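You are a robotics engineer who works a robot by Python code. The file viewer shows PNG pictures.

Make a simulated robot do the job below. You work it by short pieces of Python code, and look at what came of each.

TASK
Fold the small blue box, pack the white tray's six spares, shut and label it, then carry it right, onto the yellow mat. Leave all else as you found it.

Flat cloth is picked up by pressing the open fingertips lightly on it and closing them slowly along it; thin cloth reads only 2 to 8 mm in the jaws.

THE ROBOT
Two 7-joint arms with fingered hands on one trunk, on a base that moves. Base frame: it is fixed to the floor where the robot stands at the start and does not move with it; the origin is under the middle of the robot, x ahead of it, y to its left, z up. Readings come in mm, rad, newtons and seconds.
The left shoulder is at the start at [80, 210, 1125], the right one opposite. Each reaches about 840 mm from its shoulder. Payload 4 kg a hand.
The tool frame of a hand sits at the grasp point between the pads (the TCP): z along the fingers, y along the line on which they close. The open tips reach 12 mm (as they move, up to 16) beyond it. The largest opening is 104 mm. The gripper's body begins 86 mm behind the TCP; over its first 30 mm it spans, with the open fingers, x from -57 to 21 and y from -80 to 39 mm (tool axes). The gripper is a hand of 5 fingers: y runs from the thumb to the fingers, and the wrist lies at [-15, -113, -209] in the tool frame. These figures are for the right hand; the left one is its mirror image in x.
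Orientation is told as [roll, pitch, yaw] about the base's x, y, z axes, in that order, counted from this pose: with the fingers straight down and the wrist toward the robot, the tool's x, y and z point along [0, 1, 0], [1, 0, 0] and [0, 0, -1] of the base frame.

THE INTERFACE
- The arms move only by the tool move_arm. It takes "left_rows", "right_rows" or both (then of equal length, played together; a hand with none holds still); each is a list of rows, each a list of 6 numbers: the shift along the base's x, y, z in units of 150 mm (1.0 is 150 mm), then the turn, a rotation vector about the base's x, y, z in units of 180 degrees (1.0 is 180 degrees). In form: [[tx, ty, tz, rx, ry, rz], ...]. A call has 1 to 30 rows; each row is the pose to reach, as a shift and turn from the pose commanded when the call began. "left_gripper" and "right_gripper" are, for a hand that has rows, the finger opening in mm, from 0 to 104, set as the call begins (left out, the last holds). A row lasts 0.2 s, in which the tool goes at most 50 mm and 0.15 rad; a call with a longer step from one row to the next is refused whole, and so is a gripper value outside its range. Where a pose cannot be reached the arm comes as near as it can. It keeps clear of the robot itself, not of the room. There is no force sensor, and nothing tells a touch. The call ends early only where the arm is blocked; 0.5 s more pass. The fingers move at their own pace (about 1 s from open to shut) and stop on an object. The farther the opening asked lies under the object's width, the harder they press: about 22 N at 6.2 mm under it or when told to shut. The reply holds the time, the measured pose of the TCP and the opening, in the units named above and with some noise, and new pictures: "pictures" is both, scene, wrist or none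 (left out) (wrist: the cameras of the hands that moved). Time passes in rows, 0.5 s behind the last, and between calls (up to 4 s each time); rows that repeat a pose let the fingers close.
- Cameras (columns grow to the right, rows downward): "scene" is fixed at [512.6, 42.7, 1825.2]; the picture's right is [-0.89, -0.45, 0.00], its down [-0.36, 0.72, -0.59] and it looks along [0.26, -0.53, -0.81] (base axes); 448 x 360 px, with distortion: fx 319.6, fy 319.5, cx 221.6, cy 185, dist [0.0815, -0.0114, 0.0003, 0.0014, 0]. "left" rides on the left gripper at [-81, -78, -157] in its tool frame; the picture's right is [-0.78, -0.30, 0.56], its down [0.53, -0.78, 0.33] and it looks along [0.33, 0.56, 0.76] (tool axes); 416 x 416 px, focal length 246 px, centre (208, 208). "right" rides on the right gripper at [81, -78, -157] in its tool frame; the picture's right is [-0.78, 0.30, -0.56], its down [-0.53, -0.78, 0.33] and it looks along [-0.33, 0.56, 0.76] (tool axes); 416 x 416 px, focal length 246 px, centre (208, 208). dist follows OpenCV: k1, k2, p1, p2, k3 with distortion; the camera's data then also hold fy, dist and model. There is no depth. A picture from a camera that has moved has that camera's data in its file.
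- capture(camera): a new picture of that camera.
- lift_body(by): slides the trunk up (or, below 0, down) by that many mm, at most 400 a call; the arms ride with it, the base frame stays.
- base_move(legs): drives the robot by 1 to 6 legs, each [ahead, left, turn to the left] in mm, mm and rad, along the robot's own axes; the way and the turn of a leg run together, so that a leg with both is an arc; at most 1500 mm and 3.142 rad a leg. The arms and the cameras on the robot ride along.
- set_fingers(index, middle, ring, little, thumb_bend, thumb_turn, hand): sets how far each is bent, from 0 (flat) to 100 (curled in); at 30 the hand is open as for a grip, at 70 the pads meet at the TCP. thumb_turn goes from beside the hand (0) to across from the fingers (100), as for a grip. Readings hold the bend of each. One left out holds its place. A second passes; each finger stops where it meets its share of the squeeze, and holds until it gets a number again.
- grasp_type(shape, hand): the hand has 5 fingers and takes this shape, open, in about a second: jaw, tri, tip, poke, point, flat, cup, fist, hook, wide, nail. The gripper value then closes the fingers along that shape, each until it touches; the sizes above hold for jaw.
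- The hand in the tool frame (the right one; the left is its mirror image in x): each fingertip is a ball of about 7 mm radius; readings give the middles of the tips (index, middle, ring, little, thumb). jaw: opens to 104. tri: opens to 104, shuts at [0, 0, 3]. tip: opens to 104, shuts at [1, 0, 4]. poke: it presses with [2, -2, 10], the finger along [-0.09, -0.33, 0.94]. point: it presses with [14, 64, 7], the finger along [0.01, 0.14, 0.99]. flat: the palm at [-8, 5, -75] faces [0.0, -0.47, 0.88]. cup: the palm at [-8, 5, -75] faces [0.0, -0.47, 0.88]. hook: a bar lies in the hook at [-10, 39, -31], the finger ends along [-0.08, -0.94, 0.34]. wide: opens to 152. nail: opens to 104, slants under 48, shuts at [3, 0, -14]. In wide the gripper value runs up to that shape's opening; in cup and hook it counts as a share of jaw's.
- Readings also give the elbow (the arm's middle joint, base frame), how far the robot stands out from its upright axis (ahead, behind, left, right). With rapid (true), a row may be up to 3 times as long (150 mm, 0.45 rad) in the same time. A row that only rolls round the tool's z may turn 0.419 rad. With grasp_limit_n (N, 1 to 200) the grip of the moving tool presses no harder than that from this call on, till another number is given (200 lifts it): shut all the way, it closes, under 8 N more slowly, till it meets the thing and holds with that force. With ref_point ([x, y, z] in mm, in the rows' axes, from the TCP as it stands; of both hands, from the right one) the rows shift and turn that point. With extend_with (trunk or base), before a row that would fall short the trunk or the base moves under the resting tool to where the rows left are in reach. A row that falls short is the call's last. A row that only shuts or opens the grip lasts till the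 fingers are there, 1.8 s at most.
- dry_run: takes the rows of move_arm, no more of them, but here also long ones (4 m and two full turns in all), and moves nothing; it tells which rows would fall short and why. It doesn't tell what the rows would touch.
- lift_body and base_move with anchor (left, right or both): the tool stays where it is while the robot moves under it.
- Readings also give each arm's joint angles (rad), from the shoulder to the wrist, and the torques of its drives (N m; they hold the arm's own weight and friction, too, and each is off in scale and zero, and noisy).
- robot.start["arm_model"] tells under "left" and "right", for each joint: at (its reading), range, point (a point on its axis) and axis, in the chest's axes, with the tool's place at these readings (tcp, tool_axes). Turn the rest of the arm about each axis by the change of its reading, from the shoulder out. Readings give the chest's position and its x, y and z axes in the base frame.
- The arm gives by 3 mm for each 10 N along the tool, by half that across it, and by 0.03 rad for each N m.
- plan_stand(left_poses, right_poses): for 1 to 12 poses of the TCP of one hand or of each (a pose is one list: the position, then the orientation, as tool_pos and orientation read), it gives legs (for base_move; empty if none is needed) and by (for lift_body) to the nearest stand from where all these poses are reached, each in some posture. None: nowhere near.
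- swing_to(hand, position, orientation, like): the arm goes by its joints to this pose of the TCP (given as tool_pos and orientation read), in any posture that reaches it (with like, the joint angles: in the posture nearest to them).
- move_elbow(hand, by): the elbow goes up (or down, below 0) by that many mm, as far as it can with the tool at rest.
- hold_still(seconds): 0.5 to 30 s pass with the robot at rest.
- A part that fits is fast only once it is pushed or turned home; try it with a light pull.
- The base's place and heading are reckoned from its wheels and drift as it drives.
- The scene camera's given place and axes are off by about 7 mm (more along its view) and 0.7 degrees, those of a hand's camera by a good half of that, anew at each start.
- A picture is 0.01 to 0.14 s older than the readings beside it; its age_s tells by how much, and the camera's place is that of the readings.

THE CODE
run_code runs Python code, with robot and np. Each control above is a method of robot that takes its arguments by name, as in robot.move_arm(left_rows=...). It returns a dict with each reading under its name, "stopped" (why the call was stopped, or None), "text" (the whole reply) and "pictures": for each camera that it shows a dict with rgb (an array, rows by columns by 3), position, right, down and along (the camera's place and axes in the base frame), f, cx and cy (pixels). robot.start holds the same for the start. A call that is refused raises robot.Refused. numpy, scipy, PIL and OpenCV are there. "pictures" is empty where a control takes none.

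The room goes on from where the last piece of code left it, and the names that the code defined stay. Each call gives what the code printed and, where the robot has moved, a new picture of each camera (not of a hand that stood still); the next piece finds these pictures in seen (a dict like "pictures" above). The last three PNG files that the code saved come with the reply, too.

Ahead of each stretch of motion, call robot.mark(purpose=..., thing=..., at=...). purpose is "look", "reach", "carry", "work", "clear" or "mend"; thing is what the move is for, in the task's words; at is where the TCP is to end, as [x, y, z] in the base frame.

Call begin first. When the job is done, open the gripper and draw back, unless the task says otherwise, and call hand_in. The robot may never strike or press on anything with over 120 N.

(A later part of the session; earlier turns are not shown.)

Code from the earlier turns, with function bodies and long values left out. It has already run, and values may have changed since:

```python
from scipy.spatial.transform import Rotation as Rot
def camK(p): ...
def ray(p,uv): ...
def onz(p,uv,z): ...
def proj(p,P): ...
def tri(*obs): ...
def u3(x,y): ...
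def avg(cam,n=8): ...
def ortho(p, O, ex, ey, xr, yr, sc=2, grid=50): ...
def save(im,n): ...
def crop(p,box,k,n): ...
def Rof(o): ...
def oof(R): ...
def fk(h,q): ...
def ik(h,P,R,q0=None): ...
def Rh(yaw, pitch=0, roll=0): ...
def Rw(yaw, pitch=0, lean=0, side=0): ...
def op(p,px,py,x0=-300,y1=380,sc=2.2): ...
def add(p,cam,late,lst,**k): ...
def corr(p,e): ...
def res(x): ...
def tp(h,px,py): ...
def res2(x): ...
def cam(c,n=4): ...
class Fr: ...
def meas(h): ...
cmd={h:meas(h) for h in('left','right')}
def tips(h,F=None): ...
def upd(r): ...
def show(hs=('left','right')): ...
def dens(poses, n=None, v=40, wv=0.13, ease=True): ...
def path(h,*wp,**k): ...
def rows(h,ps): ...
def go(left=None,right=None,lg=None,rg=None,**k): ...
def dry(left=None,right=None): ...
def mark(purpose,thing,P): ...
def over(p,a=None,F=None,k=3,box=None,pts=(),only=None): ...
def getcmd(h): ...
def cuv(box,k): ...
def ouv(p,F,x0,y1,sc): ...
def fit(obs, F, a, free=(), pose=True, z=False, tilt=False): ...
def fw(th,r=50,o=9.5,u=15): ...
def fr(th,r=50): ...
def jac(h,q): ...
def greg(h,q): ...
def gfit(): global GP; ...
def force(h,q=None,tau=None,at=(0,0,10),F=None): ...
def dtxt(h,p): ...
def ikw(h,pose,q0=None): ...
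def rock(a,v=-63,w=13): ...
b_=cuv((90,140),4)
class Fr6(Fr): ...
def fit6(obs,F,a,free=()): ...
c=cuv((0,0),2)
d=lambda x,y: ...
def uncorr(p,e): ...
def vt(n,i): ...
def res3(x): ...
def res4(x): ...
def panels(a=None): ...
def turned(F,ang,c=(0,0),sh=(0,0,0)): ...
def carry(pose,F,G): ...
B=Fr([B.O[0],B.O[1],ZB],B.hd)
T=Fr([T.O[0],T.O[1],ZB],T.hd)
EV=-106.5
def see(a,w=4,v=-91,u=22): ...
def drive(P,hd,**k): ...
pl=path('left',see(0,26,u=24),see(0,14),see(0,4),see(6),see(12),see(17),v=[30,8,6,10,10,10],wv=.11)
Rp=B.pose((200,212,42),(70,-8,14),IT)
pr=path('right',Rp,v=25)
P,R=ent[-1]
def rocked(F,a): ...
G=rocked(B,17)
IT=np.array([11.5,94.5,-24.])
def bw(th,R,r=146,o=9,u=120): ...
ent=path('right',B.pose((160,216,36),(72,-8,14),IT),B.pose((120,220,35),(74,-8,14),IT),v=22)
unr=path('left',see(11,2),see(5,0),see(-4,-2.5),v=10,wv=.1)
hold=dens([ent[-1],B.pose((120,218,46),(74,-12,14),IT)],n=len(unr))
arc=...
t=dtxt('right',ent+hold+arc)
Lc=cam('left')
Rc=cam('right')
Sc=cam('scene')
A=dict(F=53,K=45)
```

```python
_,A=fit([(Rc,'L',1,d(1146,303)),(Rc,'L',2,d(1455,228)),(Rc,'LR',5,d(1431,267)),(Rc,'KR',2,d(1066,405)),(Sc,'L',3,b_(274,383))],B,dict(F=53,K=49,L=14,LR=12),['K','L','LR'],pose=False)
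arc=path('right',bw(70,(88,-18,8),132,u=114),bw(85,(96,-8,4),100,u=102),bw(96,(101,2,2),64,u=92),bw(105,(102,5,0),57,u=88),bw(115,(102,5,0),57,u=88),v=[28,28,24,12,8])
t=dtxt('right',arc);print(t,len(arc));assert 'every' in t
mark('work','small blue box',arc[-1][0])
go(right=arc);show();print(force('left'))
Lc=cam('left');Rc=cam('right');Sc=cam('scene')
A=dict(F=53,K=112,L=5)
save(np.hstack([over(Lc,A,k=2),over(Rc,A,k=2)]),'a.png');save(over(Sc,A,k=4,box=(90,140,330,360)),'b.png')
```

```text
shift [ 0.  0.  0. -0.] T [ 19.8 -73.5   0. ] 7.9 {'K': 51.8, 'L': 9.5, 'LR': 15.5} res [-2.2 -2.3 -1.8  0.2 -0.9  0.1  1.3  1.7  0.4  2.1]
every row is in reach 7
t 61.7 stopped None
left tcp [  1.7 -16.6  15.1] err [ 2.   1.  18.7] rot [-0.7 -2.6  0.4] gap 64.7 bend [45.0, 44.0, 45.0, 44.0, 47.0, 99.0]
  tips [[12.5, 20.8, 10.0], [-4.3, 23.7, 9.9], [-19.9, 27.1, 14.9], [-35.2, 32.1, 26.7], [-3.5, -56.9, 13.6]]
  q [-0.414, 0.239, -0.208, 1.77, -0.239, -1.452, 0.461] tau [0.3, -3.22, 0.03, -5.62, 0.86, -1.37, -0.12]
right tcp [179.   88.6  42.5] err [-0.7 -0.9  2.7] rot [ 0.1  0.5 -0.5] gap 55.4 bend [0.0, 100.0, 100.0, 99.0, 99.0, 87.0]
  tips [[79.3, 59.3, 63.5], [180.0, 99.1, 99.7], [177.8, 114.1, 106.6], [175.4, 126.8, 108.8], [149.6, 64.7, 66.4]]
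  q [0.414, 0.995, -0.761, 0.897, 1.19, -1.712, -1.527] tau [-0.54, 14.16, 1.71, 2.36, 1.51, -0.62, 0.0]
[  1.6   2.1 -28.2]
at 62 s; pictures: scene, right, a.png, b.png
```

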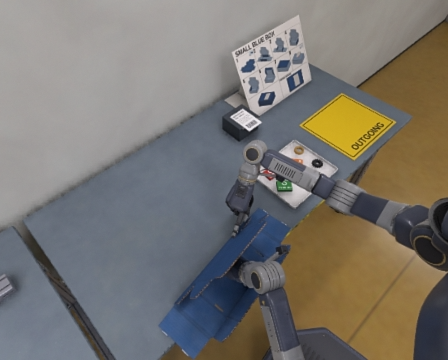

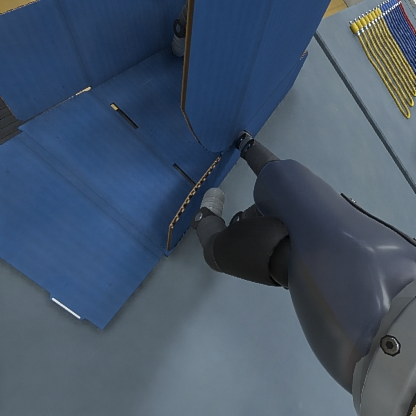

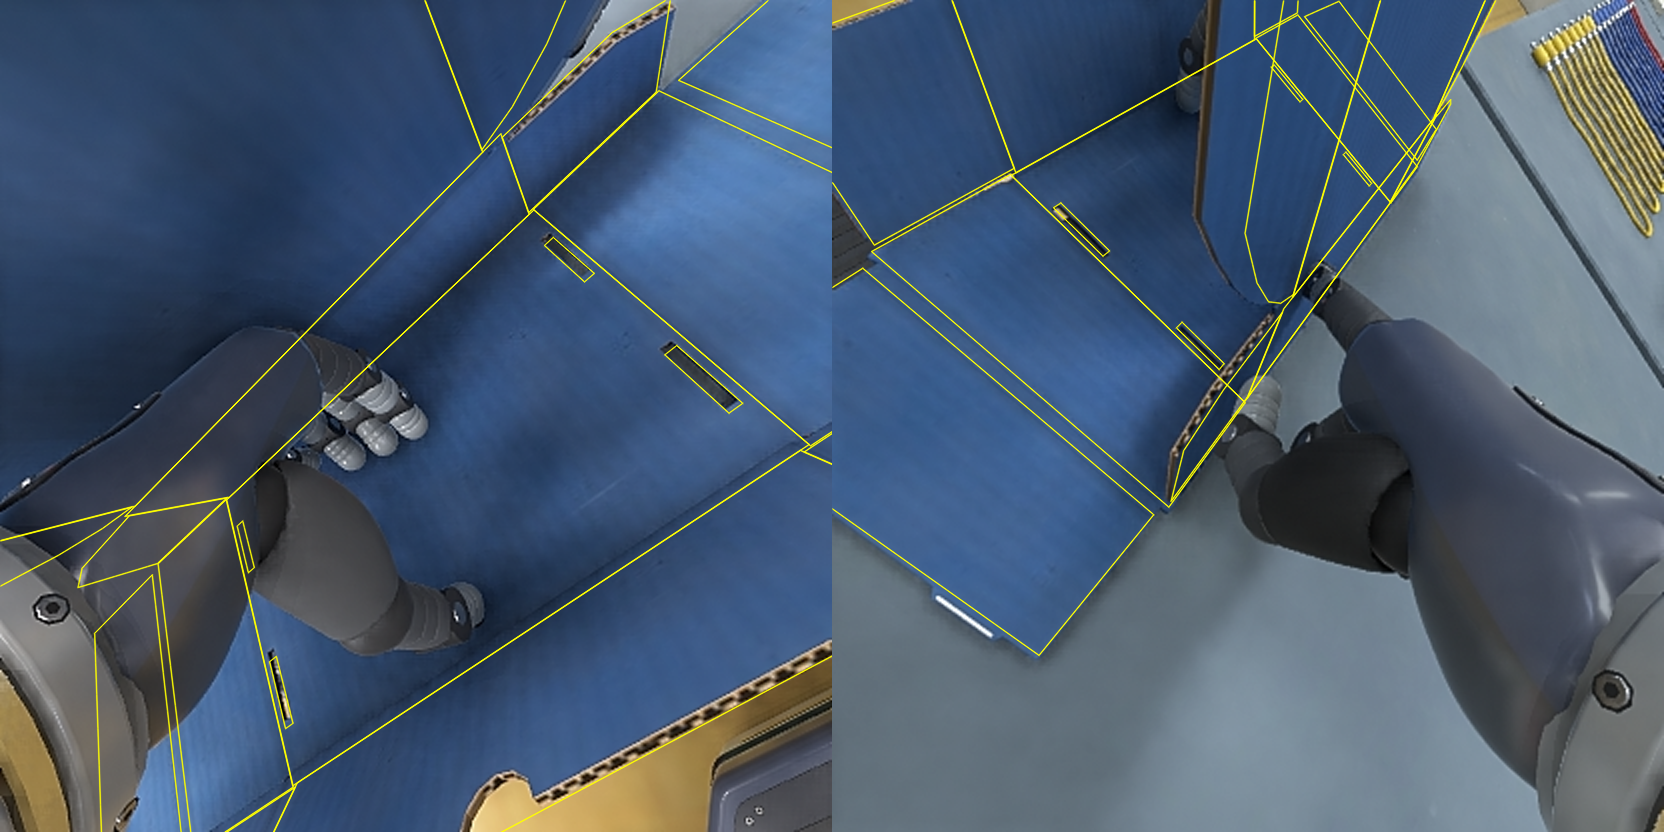

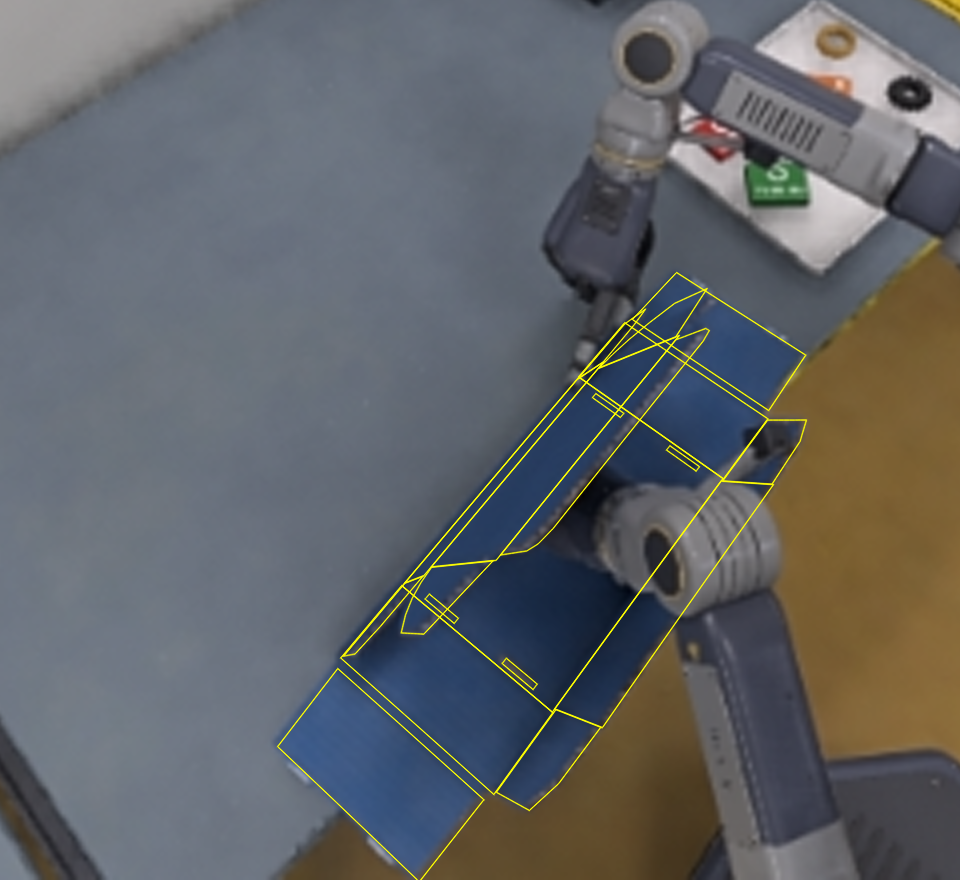

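```python
mark('work','small blue box',cmd['right'][0])
upd(robot.hold_still(seconds=4));show()
back=path('right',bw(95,(102,5,0),57,u=92),B.pose((125,112,50),(96,5,4),IT),B.pose((175,128,42),(90,5,6),IT),v=[14,22,25])
t=dtxt('right',back);print(t,len(back));assert 'every' in t
mark('clear','small blue box',back[-1][0])
go(right=back);show()
Lc=cam('left');Rc=cam('right');Sc=cam('scene')
A=dict(F=53,K=75,L=5)
save(np.hstack([over(Lc,A,k=2),over(Rc,A,k=2)]),'a.png');save(over(Sc,A,k=4,box=(90,140,330,360)),'b.png')
```

```text
t 66.0 stopped None
left tcp [  1.8 -16.2  14.8] err [ 2.1  1.5 18.4] rot [-0.4 -2.7  0.4] gap 63.4 bend [45.0, 45.0, 45.0, 44.0, 47.0, 99.0]
  tips [[12.5, 21.2, 9.7], [-4.2, 24.1, 9.6], [-19.9, 27.5, 14.8], [-35.1, 32.5, 26.6], [-3.4, -56.5, 13.3]]
  q [-0.417, 0.243, -0.209, 1.765, -0.244, -1.454, 0.463] tau [0.66, -3.04, 0.33, -5.1, 0.9, -1.84, -0.16]
right tcp [175.4  87.7  44.4] err [-4.3 -1.8  4.6] rot [ 0.8  0.5 -0.3] gap 52.4 bend [0.0, 100.0, 100.0, 99.0, 99.0, 87.0]
  tips [[80.4, 56.8, 64.0], [177.0, 98.3, 101.6], [174.8, 113.3, 108.5], [172.4, 126.0, 110.6], [146.3, 63.7, 68.7]]
  q [0.412, 0.995, -0.757, 0.899, 1.201, -1.717, -1.527] tau [0.85, 13.86, 0.57, 0.97, -1.03, -0.42, -0.1]
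every row is in reach 6
t 68.4 stopped None
left tcp [  1.3 -16.1  14.9] err [ 1.5  1.5 18.5] rot [-0.3 -2.8  0.4] gap 64.7 bend [45.0, 44.0, 45.0, 44.0, 47.0, 99.0]
  tips [[12.0, 21.3, 9.8], [-4.8, 26.4, 10.2], [-20.4, 27.6, 14.9], [-35.6, 32.6, 26.8], [-3.9, -56.4, 13.4]]
  q [-0.417, 0.241, -0.209, 1.766, -0.244, -1.454, 0.461] tau [0.79, -3.09, 0.25, -5.53, 0.85, -1.65, -0.19]
right tcp [270.8 139.2  28.3] err [-0.4 -1.8  0.7] rot [ 0.1  0.6 -0.1] gap 51.2 bend [0.0, 100.0, 100.0, 99.0, 99.0, 87.0]
  tips [[171.4, 125.0, 43.5], [273.7, 143.4, 86.2], [274.5, 157.6, 94.7], [274.8, 170.3, 98.2], [237.1, 119.3, 50.2]]
  q [0.503, 1.072, -0.724, 0.661, 1.185, -1.557, -1.677] tau [-0.2, 18.01, 2.74, 2.29, 1.19, 0.04, 0.1]
at 68 s; pictures: scene, right, a.png, b.png
```

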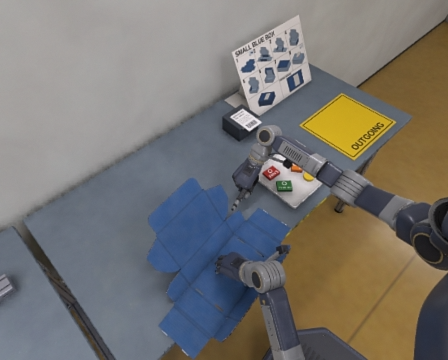

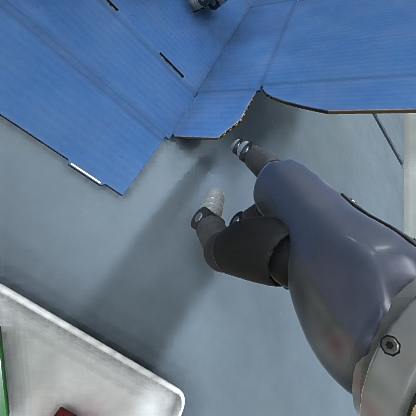

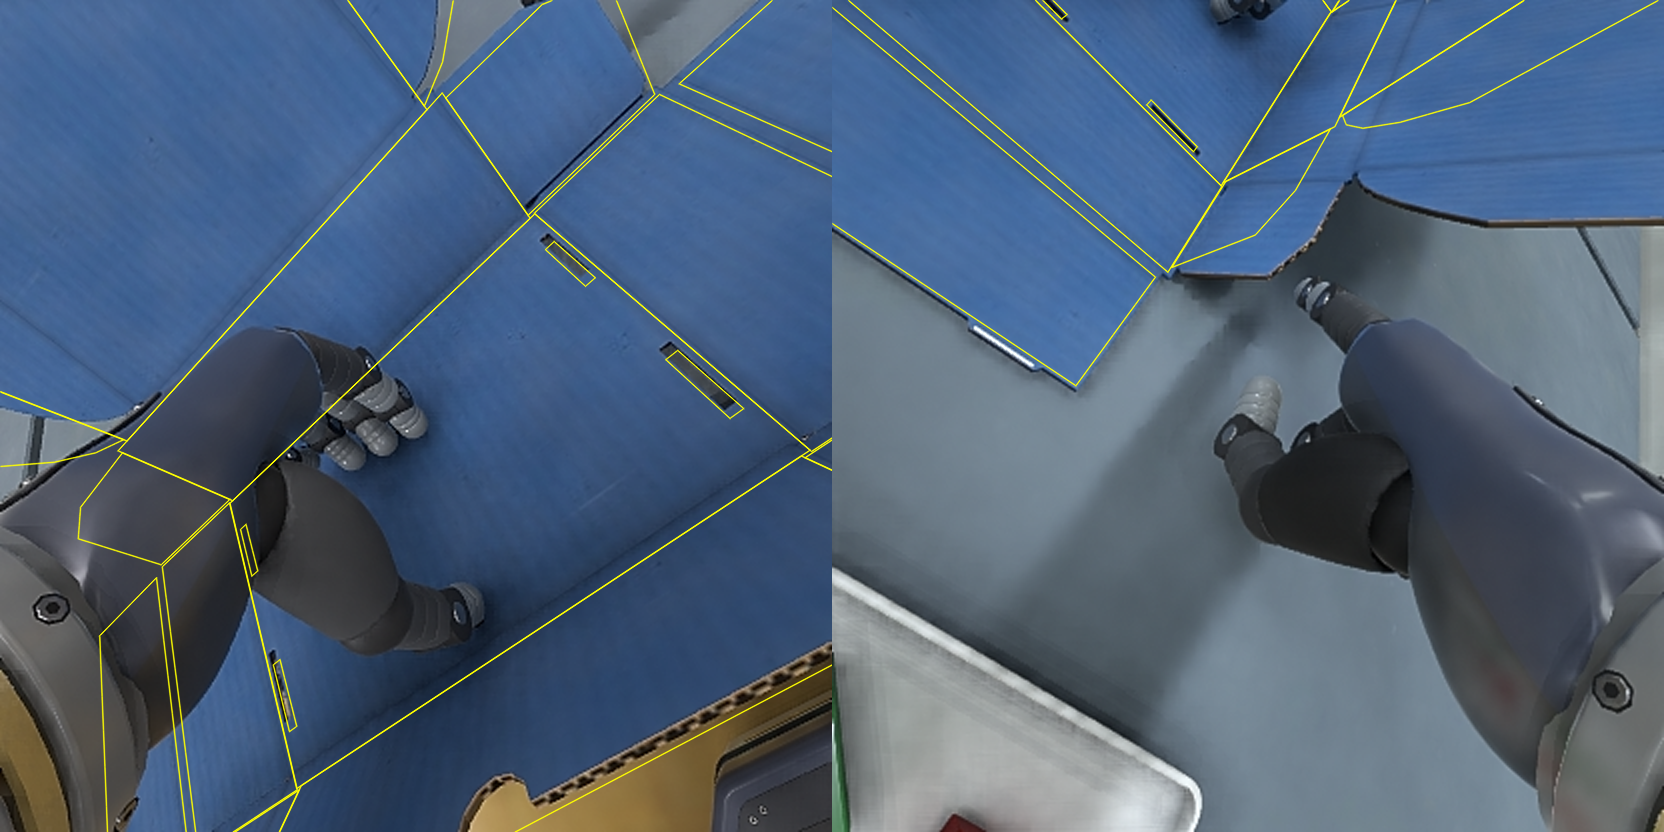

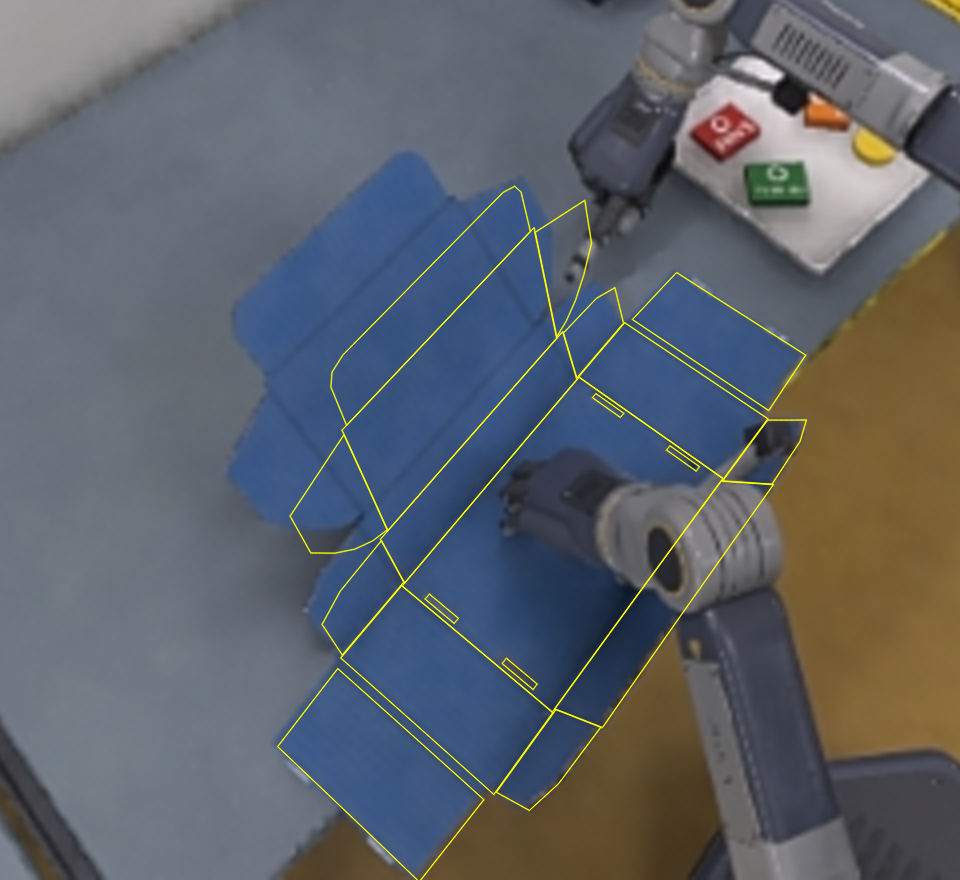

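```python
B,A=fit([(Rc,'L',1,d(1356,175)),(Rc,'KR',2,d(1269,273)),(Rc,'LR',4,d(1484,221)),(Sc,'L',3,b_(266,383)),(Sc,'L',2,b_(455,197)),(Lc,'F',(2,3),c(700,712)),(Lc,'slotR-1','c',c(699,378)),(Lc,'slotR1','c',c(567,257)),(Rc,'IR',2,d(1076,388)),(Rc,'slotR1','c',d(1174,128)),(Sc,'IL',2,b_(277,745))],B,dict(F=53,K=53,L=3,LR=5),['F','K','L','LR'])
LH=(-20,0,0,-8)
Lp=B.pose((-222,30,-4),LH)
pl=path('left',(cmd['left'][0]+[0,0,20],cmd['left'][1]),B.pose((-50,-8,32),(-9,2,0,-2)),B.pose((-215,28,32),LH),B.pose((-222,30,14),LH),Lp,v=[10,30,42,14,8])
print(dtxt('left',pl),len(pl))
mark('reach','small blue box',Lp[0])
go(pl,lg=32);show(['left']);print(force('left'))
Lc=cam('left');Rc=cam('right');Sc=cam('scene')
save(np.hstack([over(Lc,A,k=2),over(Rc,A,k=2)]),'a.png');save(over(Sc,A,k=4,box=(90,140,330,360)),'b.png')
```

```text
shift [ 0.4  2.1 -0.  -0.4] T [ 19.9 -71.3  -0. ] 7.5 {'F': 54.4, 'K': 53.6, 'L': 3.3, 'LR': 9.5} res [-1.2 -1.   1.8  1.6  2.1  0.2  0.4  0.2  0.7  0.2  0.   0.3  0.7  0.7  1.4 -0.6 -0.2 -0.1  0.4 -0.7 -0.9]
every row is in reach 13
t 71.5 stopped None
left tcp [-222.6   30.6   12.9] err [-0.6  0.6 16.9] rot [ 1.2 -0.5  0.5] gap 35.4 bend [59.0, 58.0, 58.0, 58.0, 54.0, 100.0]
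  tips [[-209.5, 48.7, 10.4], [-225.3, 55.7, 10.0], [-240.2, 62.2, 11.3], [-254.4, 68.9, 21.3], [-229.3, 7.6, 10.1]]
  q [0.161, 0.265, 0.171, 1.689, 0.445, -1.454, -0.585] tau [-0.21, -2.75, -0.66, -4.24, -1.81, -0.13, -0.42]
[ -0.4   6.  -27.8]
at 72 s; pictures: scene, left, a.png, b.png
```

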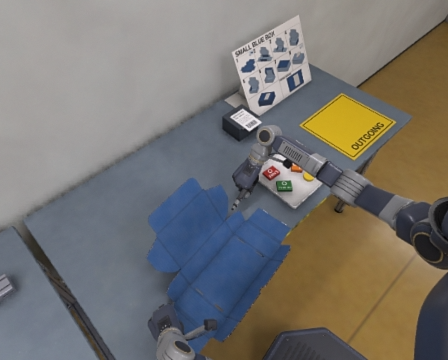

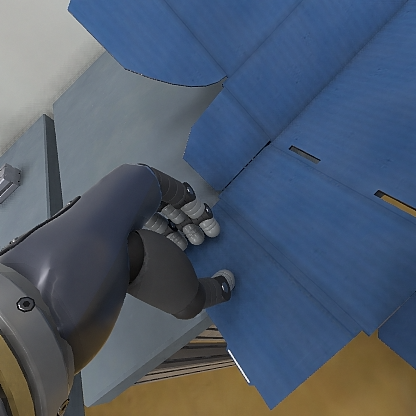

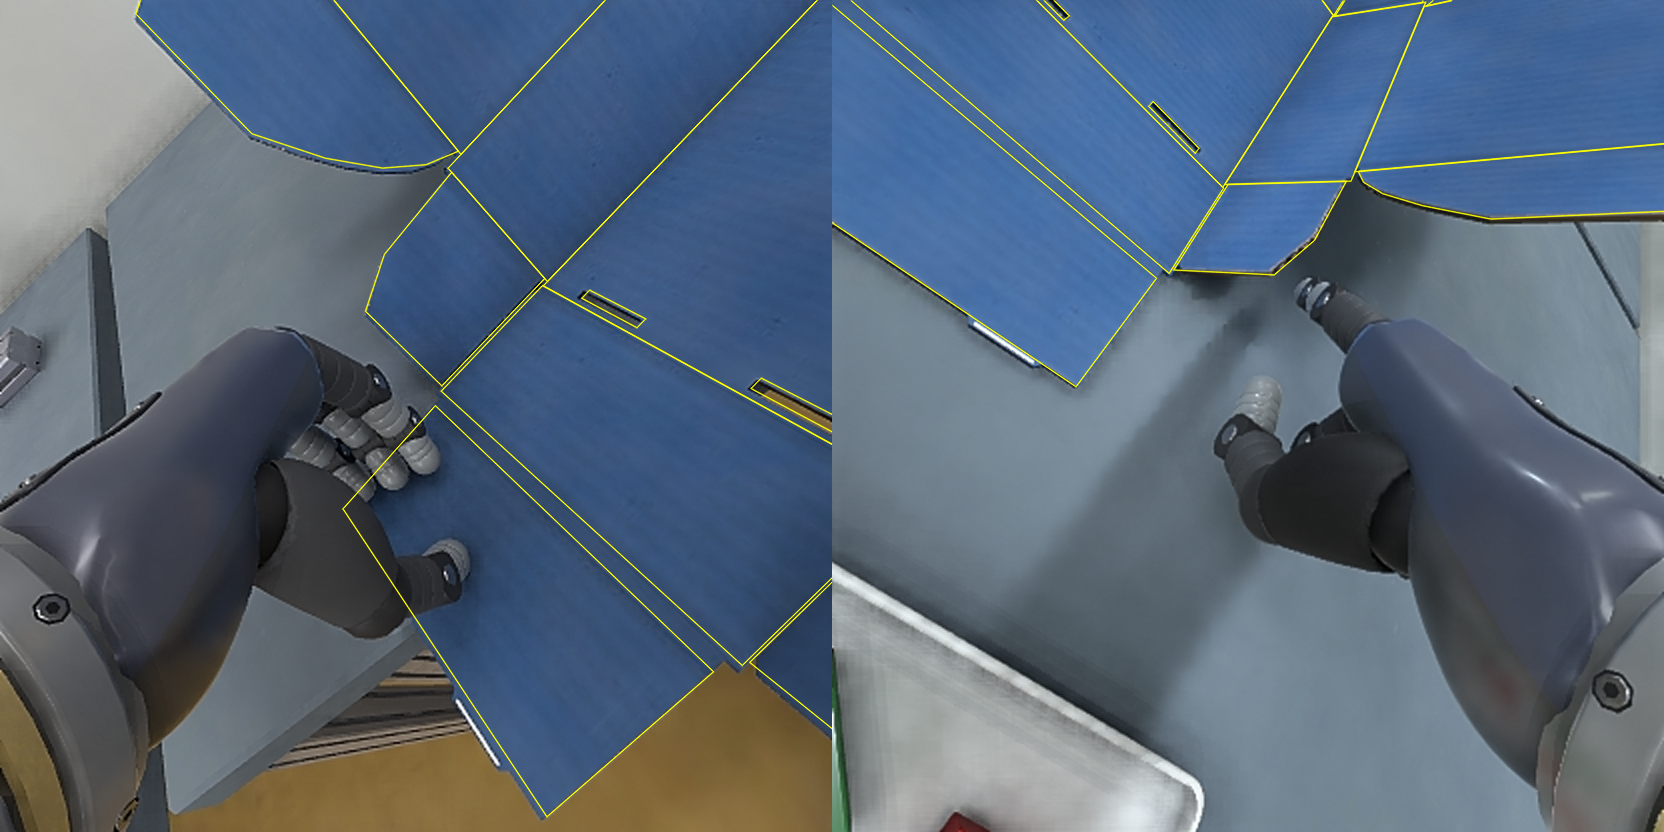

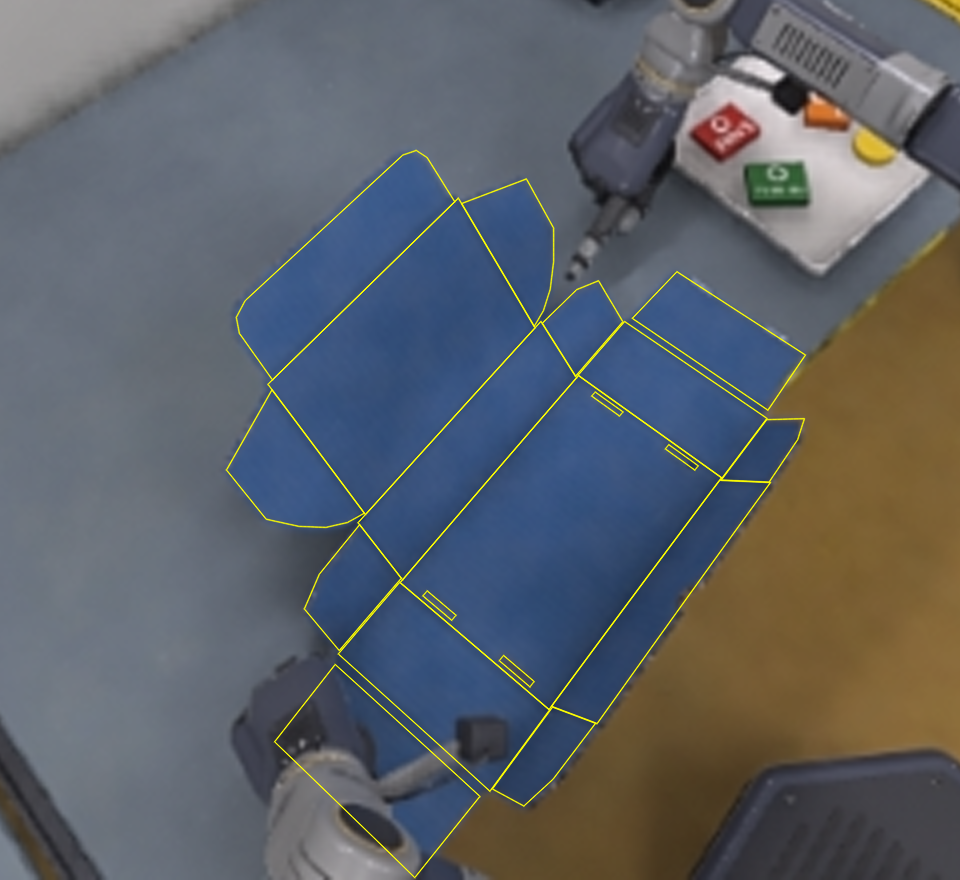

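```python
arc=path('right',B.pose((138,113,45),(96,-3,0),IT),bw(75,(100,-4,0),56,u=102),bw(95,(103,1,0),56,u=72),bw(115,(103,5,0),56,u=45),bw(135,(100,9,0),56,u=35),v=[26,26,22,20,14])
arc2=dens([arc[-1],bw(150,(98,12,0),56,u=35),bw(162,(96,14,0),56,u=35),bw(172,(95,15,0),56,u=35)],v=10)
t=dtxt('right',arc+arc2);print(t,len(arc));assert 'every' in t
mark('work','small blue box',arc2[-1][0])
go(right=arc);show();print(force('left'))
Lc=cam('left');Rc=cam('right');Sc=cam('scene')
A.update(K=135)
save(np.hstack([over(Lc,A,k=2),over(Rc,A,k=2)]),'a.png');save(over(Sc,A,k=4,box=(90,140,330,360)),'b.png')
```

```text
every row is in reach 9
t 73.9 stopped None
left tcp [-224.    29.2   13.7] err [-2.  -0.8 17.7] rot [ 1.3 -0.2  0.5] gap 33.0 bend [61.0, 60.0, 58.0, 58.0, 55.0, 100.0]
  tips [[-211.6, 46.5, 11.6], [-227.3, 52.1, 10.1], [-241.6, 60.8, 12.0], [-255.9, 67.5, 22.0], [-230.0, 6.3, 11.5]]
  q [0.161, 0.265, 0.173, 1.689, 0.445, -1.454, -0.585] tau [-0.48, -2.8, -0.81, -3.74, -1.52, -0.08, -0.38]
right tcp [127.3  67.9  38.4] err [-1.3 -1.2  1.4] rot [ 0.1  0.4 -0.7] gap 53.6 bend [0.0, 100.0, 100.0, 99.0, 99.0, 87.0]
  tips [[28.6, 38.6, 50.0], [124.7, 77.6, 95.7], [122.5, 92.5, 102.7], [120.5, 105.3, 104.9], [95.4, 44.8, 59.8]]
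  q [0.363, 0.927, -0.813, 1.072, 1.119, -1.663, -1.307] tau [-0.23, 14.34, 2.65, 1.66, 0.5, -0.79, -0.03]
[  0.3   5.9 -26.6]
at 74 s; pictures: scene, right, a.png, b.png
```

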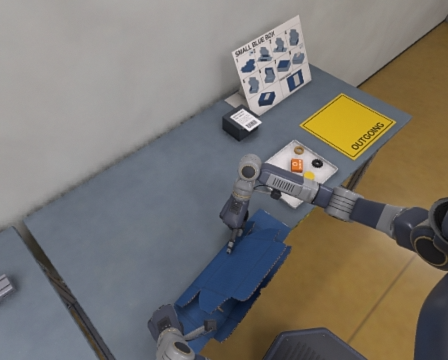

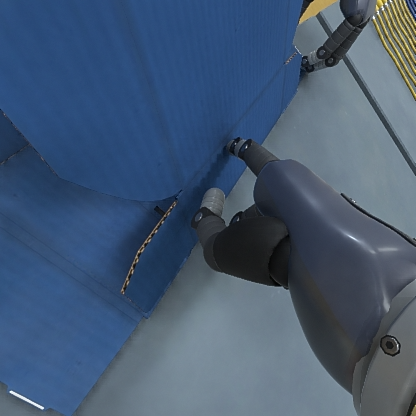

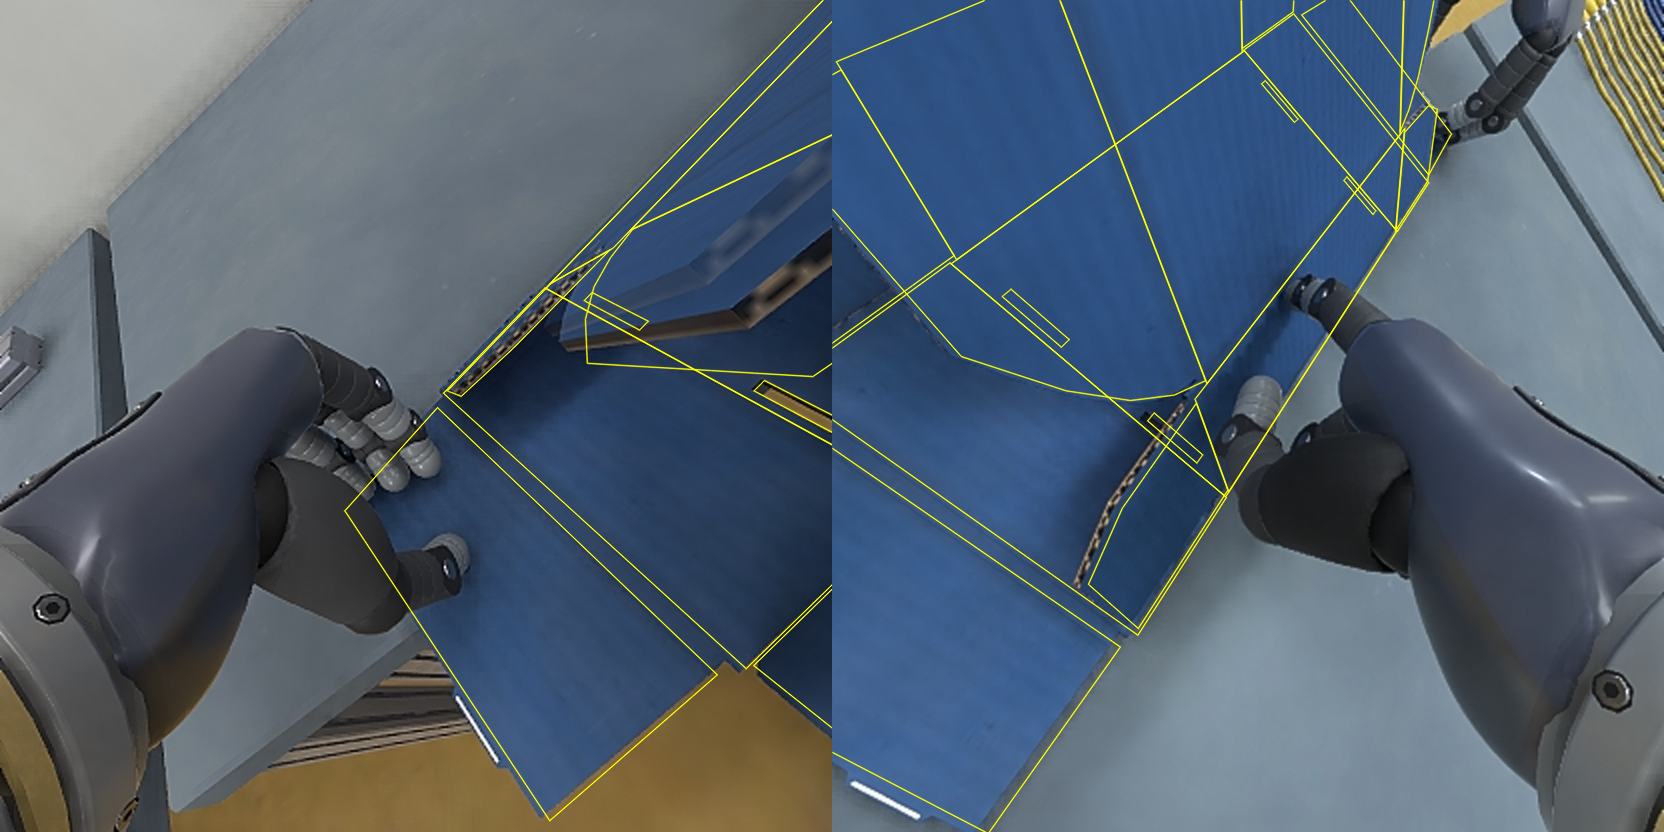

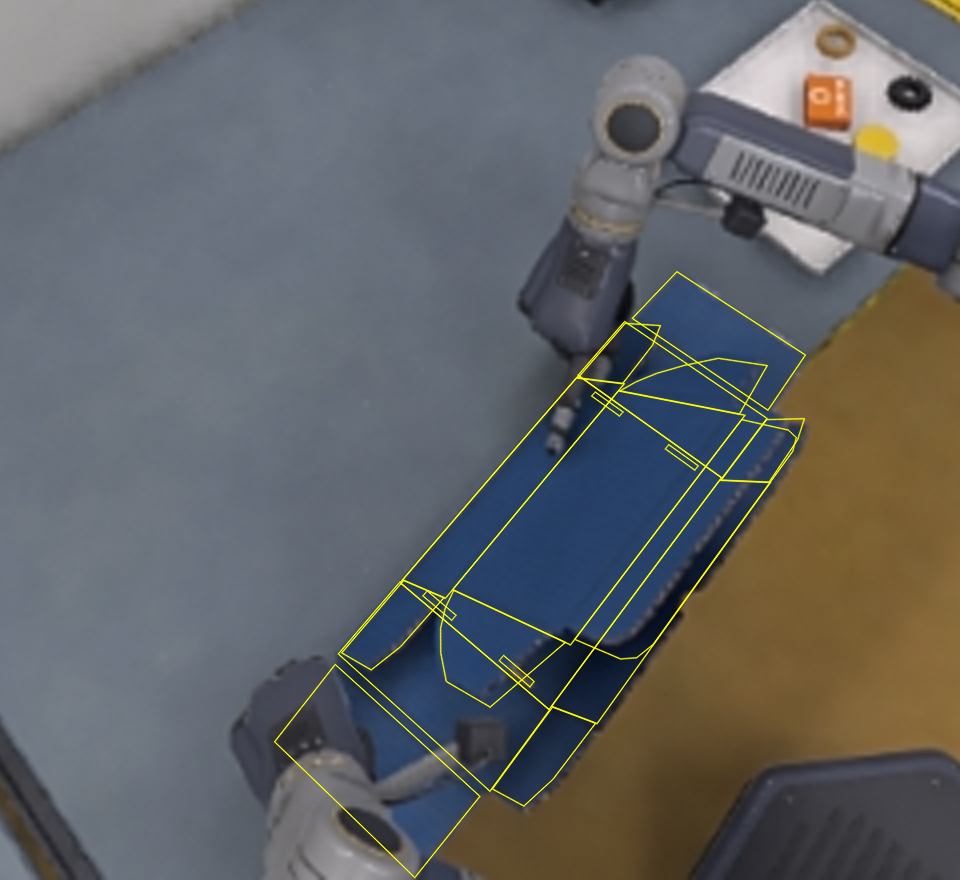

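```python
go(right=path('right',bw(150,(98,12,0),56,u=37),bw(162,(96,14,0),56,u=37),bw(174,(95,15,0),56,u=37),v=11));show(['right'])
Lc=cam('left');Rc=cam('right');Sc=cam('scene')
A.update(K=170,L=-10)
save(np.hstack([over(Lc,A,k=2),over(Rc,A,k=2)]),'a.png');save(over(Sc,A,k=4,box=(90,140,330,360)),'b.png')
```

```text
t 75.4 stopped None
right tcp [136.5  44.9  26.4] err [ 3.4  5.5 10.3] rot [ 2.8 -0.8 -1.8] gap 57.5 bend [0.0, 100.0, 100.0, 99.0, 99.0, 88.0]
  tips [[29.4, 32.3, 37.4], [131.8, 53.9, 83.7], [130.8, 68.8, 90.9], [130.0, 81.7, 93.2], [101.6, 25.4, 47.4]]
  q [0.436, 0.822, -0.853, 1.25, 1.009, -1.655, -1.162] tau [-4.91, 0.7, -6.93, 0.77, 1.81, -1.8, -0.27]
at 77 s; pictures: scene, right, a.png, b.png
```

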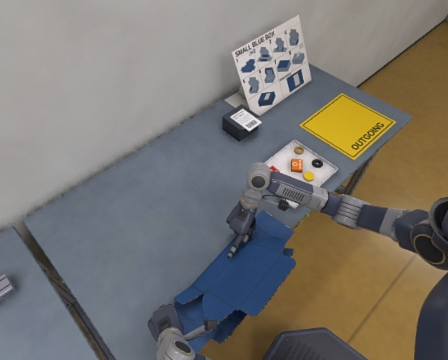

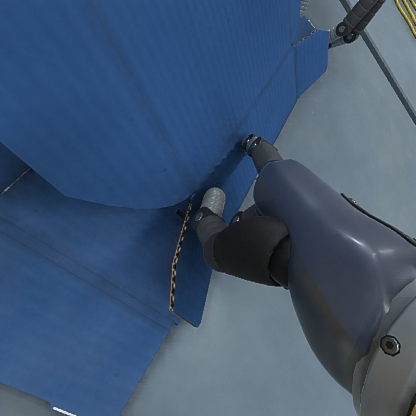

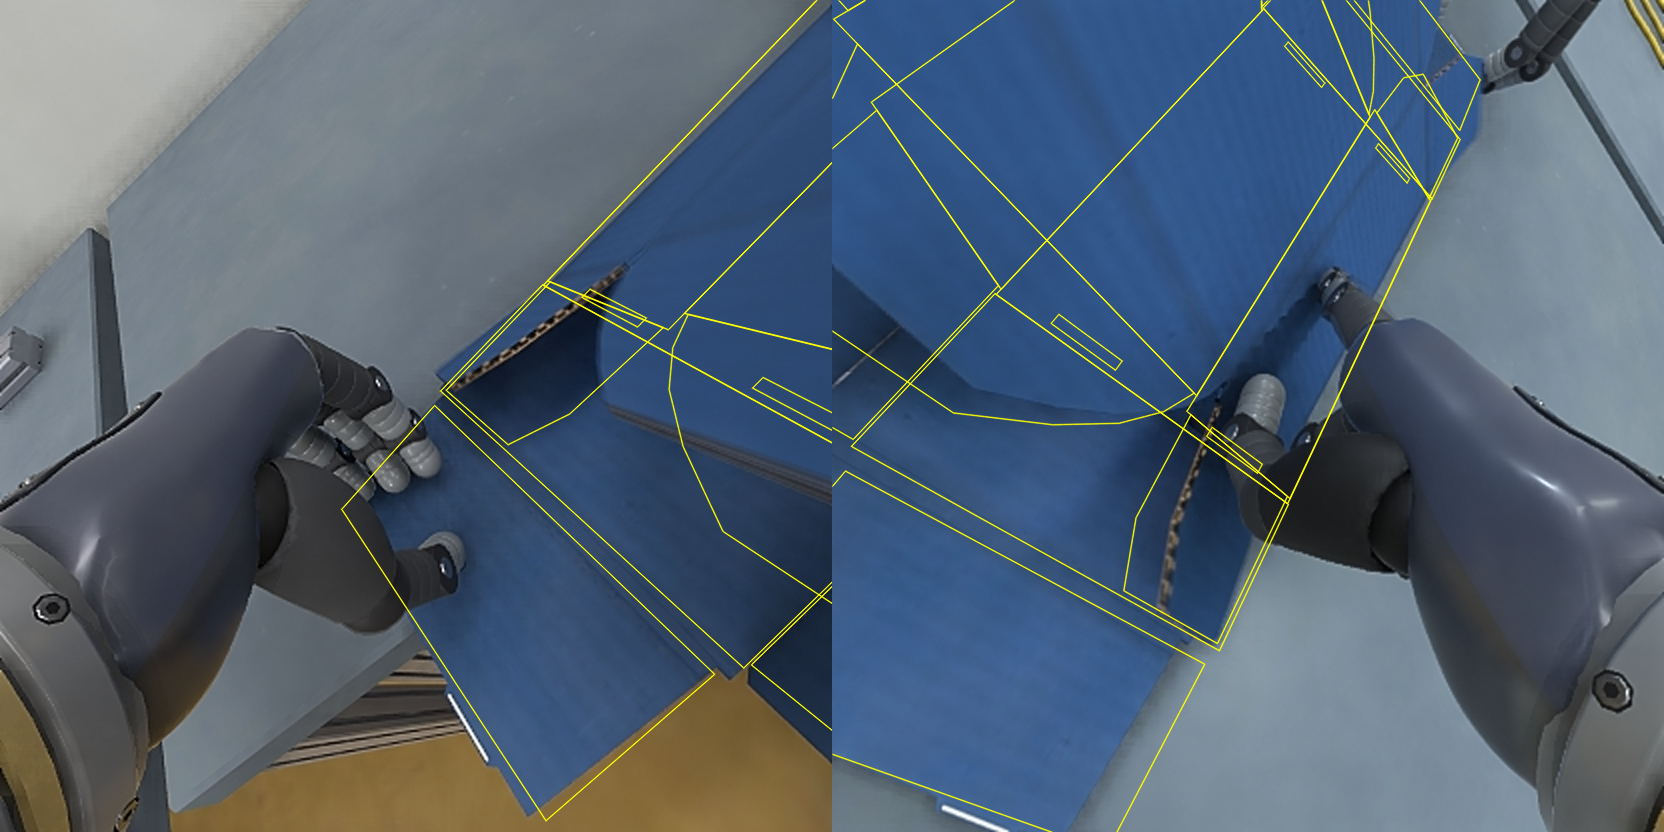

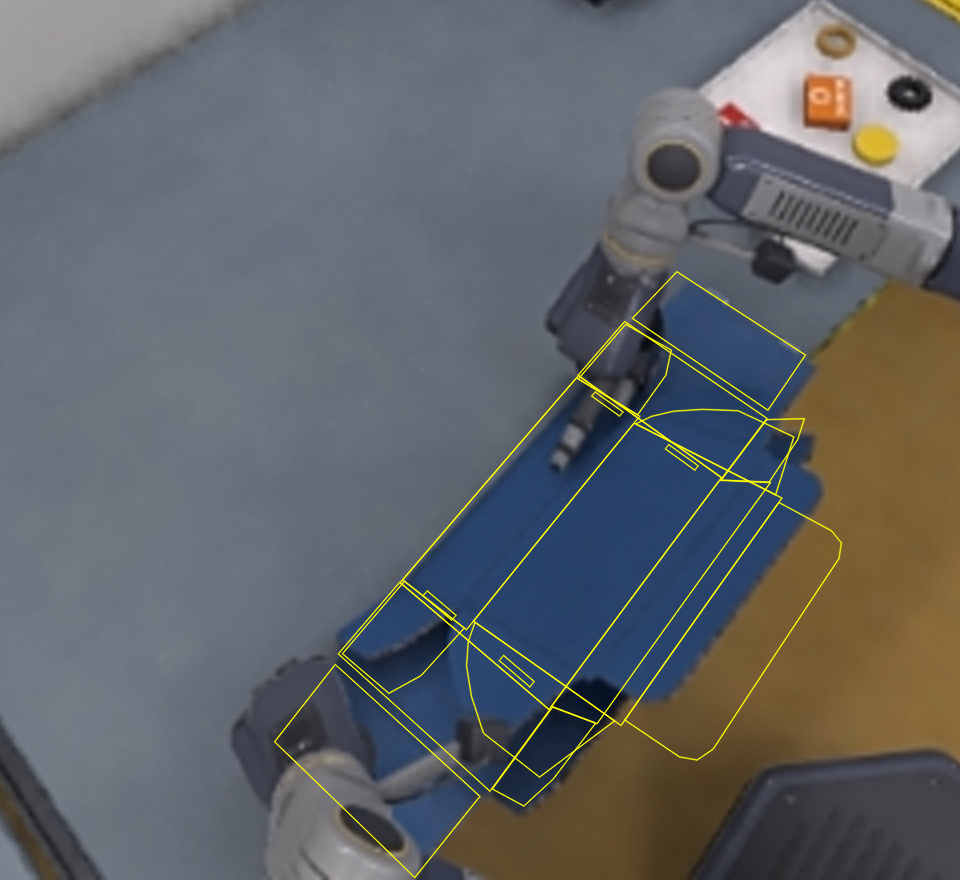

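```python
print(force('right',at=IT))
back=path('right',bw(135,(100,9,0),56,u=40),bw(110,(102,5,0),56,u=60),bw(85,(100,2,0),56,u=100),B.pose((165,112,42),(92,4,4),IT),v=[14,22,24,26])
t=dtxt('right',back);print(t,len(back));assert 'every' in t
mark('clear','small blue box',back[-1][0])
go(right=back);show()
Lc=cam('left');Rc=cam('right');Sc=cam('scene')
A.update(K=69,L=3);B=turned(B,-2,(-222,30))
save(np.hstack([over(Lc,A,k=2),over(Rc,A,k=2)]),'a.png');save(over(Sc,A,k=4,box=(90,140,330,360)),'b.png')
```

```text
[-13.  -10.8 -18.8]
every row is in reach 9
t 81.6 stopped None
left tcp [-222.4   30.7   11.5] err [-0.4  0.7 15.5] rot [ 1.3 -0.4  0.5] gap 32.6 bend [59.0, 60.0, 58.0, 58.0, 57.0, 100.0]
  tips [[-210.0, 50.0, 9.0], [-224.9, 53.8, 8.0], [-240.0, 62.3, 9.9], [-254.3, 69.0, 19.9], [-229.1, 9.7, 9.2]]
  q [0.159, 0.264, 0.171, 1.689, 0.445, -1.45, -0.585] tau [-0.55, -2.59, -0.82, -4.01, -1.6, -0.48, -0.37]
right tcp [261.4 128.7  25.7] err [ 0.9  0.7 -0. ] rot [-0.2  0.  -0.1] gap 53.3 bend [0.0, 100.0, 100.0, 99.0, 99.0, 87.0]
  tips [[161.7, 112.2, 44.9], [264.8, 134.4, 83.5], [265.2, 148.9, 91.6], [265.0, 161.6, 94.7], [229.0, 107.1, 49.0]]
  q [0.504, 1.049, -0.728, 0.698, 1.189, -1.592, -1.663] tau [-0.28, 17.8, 2.23, 2.02, 1.08, -0.12, 0.11]
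at 82 s; pictures: scene, right, a.png, b.png
```

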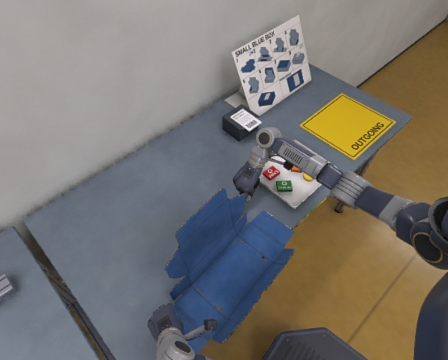

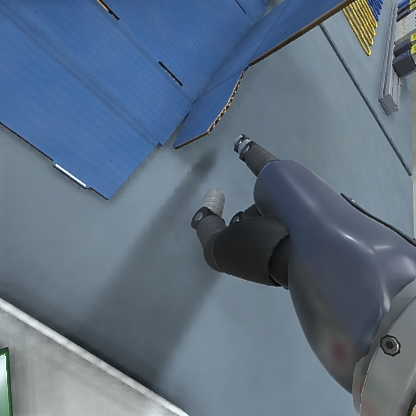

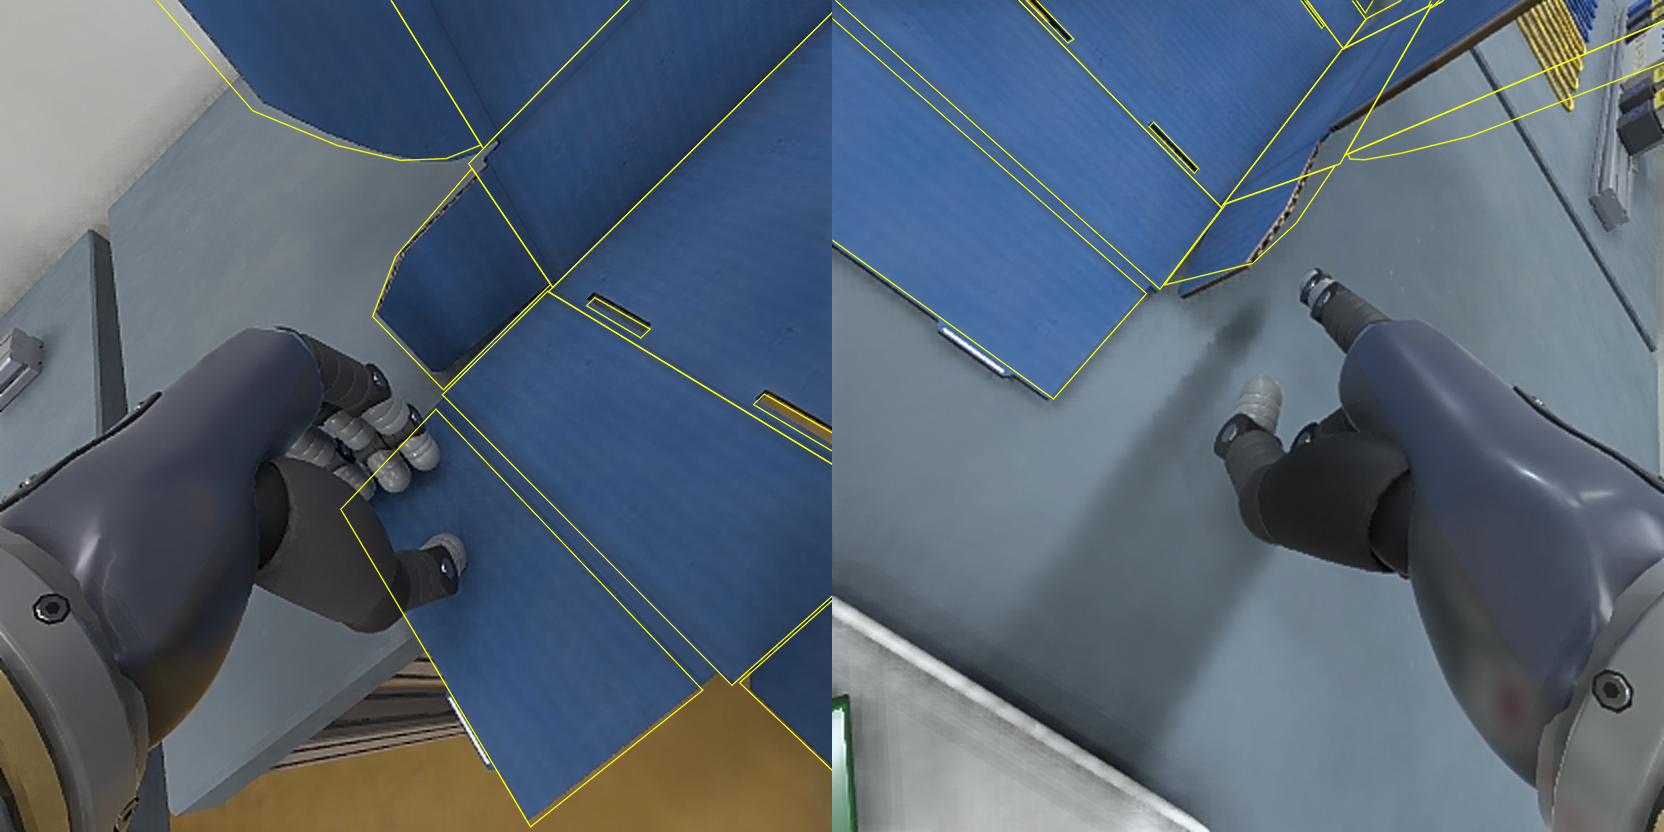

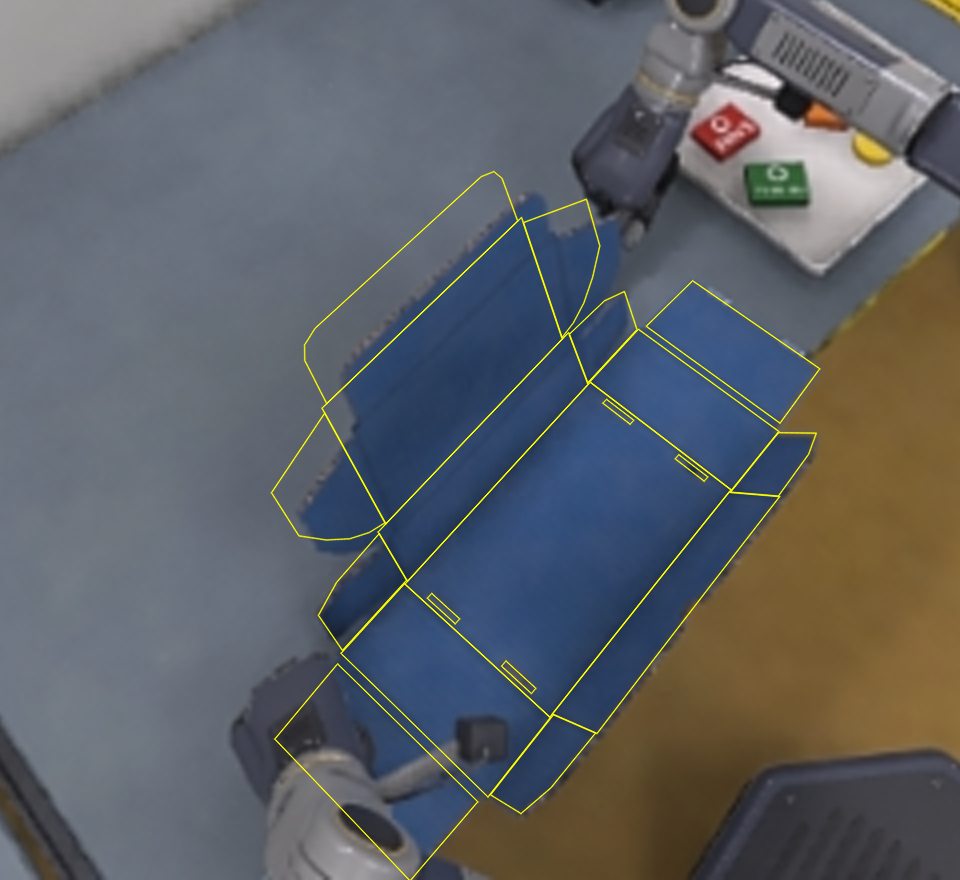

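```python
B,A=fit([(Rc,'L',1,d(1332,130)),(Rc,'KR',2,d(1248,265)),(Rc,'KR',1,d(1183,295)),(Rc,'LR',(4,5),d(1480,38)),(Sc,'L',3,b_(354,426)),(Sc,'LL',5,b_(301,519)),(Lc,'L',0,c(495,140)),(Lc,'KL',1,c(435,370)),(Lc,'KL',2,c(376,312)),(Sc,'FR',2,b_(816,434)),(Sc,'FL',2,b_(521,815)),(Lc,'slotL1','c',c(620,316)),(Rc,'slotR1','c',d(1175,147)),(Rc,'IR',2,d(1053,400)),(Lc,'IL',1,c(533,827))],B,dict(F=54,K=80,L=3,LR=9,KR=-5,KL=-5),['F','K','L','LR','KR','KL'])
print([B.loc(T.P(u,EV,0)).round(1) for u in(-180,20,220)])
save(np.hstack([over(Lc,A,k=2),over(Rc,A,k=2)]),'a.png')
```

```text
shift [ 0.9 -0.1  0.   0.1] T [ 20.7 -79.2   0. ] 5.6 {'F': 53.0, 'K': 79.0, 'L': 1.7, 'LR': 10.0, 'KR': -7.4, 'KL': -10.7} res [ 0.4  0.3  2.7 -1.2 -3.4  2.1 -0.   0.2  1.1 -0.3 -1.2  2.4  3.2 -0.2  2.7 -2.2 -1.7  0.3 -0.3  0.5 -0.4 -0.8 -0.4 -1.   0.8 -0.5  0.2  0.2 -0.7]
[array([-202.4,   -7.7,   -0. ]), array([ -3.4, -27.1,  -0. ]), array([195.7, -46.6,  -0. ])]
at 82 s; pictures: a.png
```

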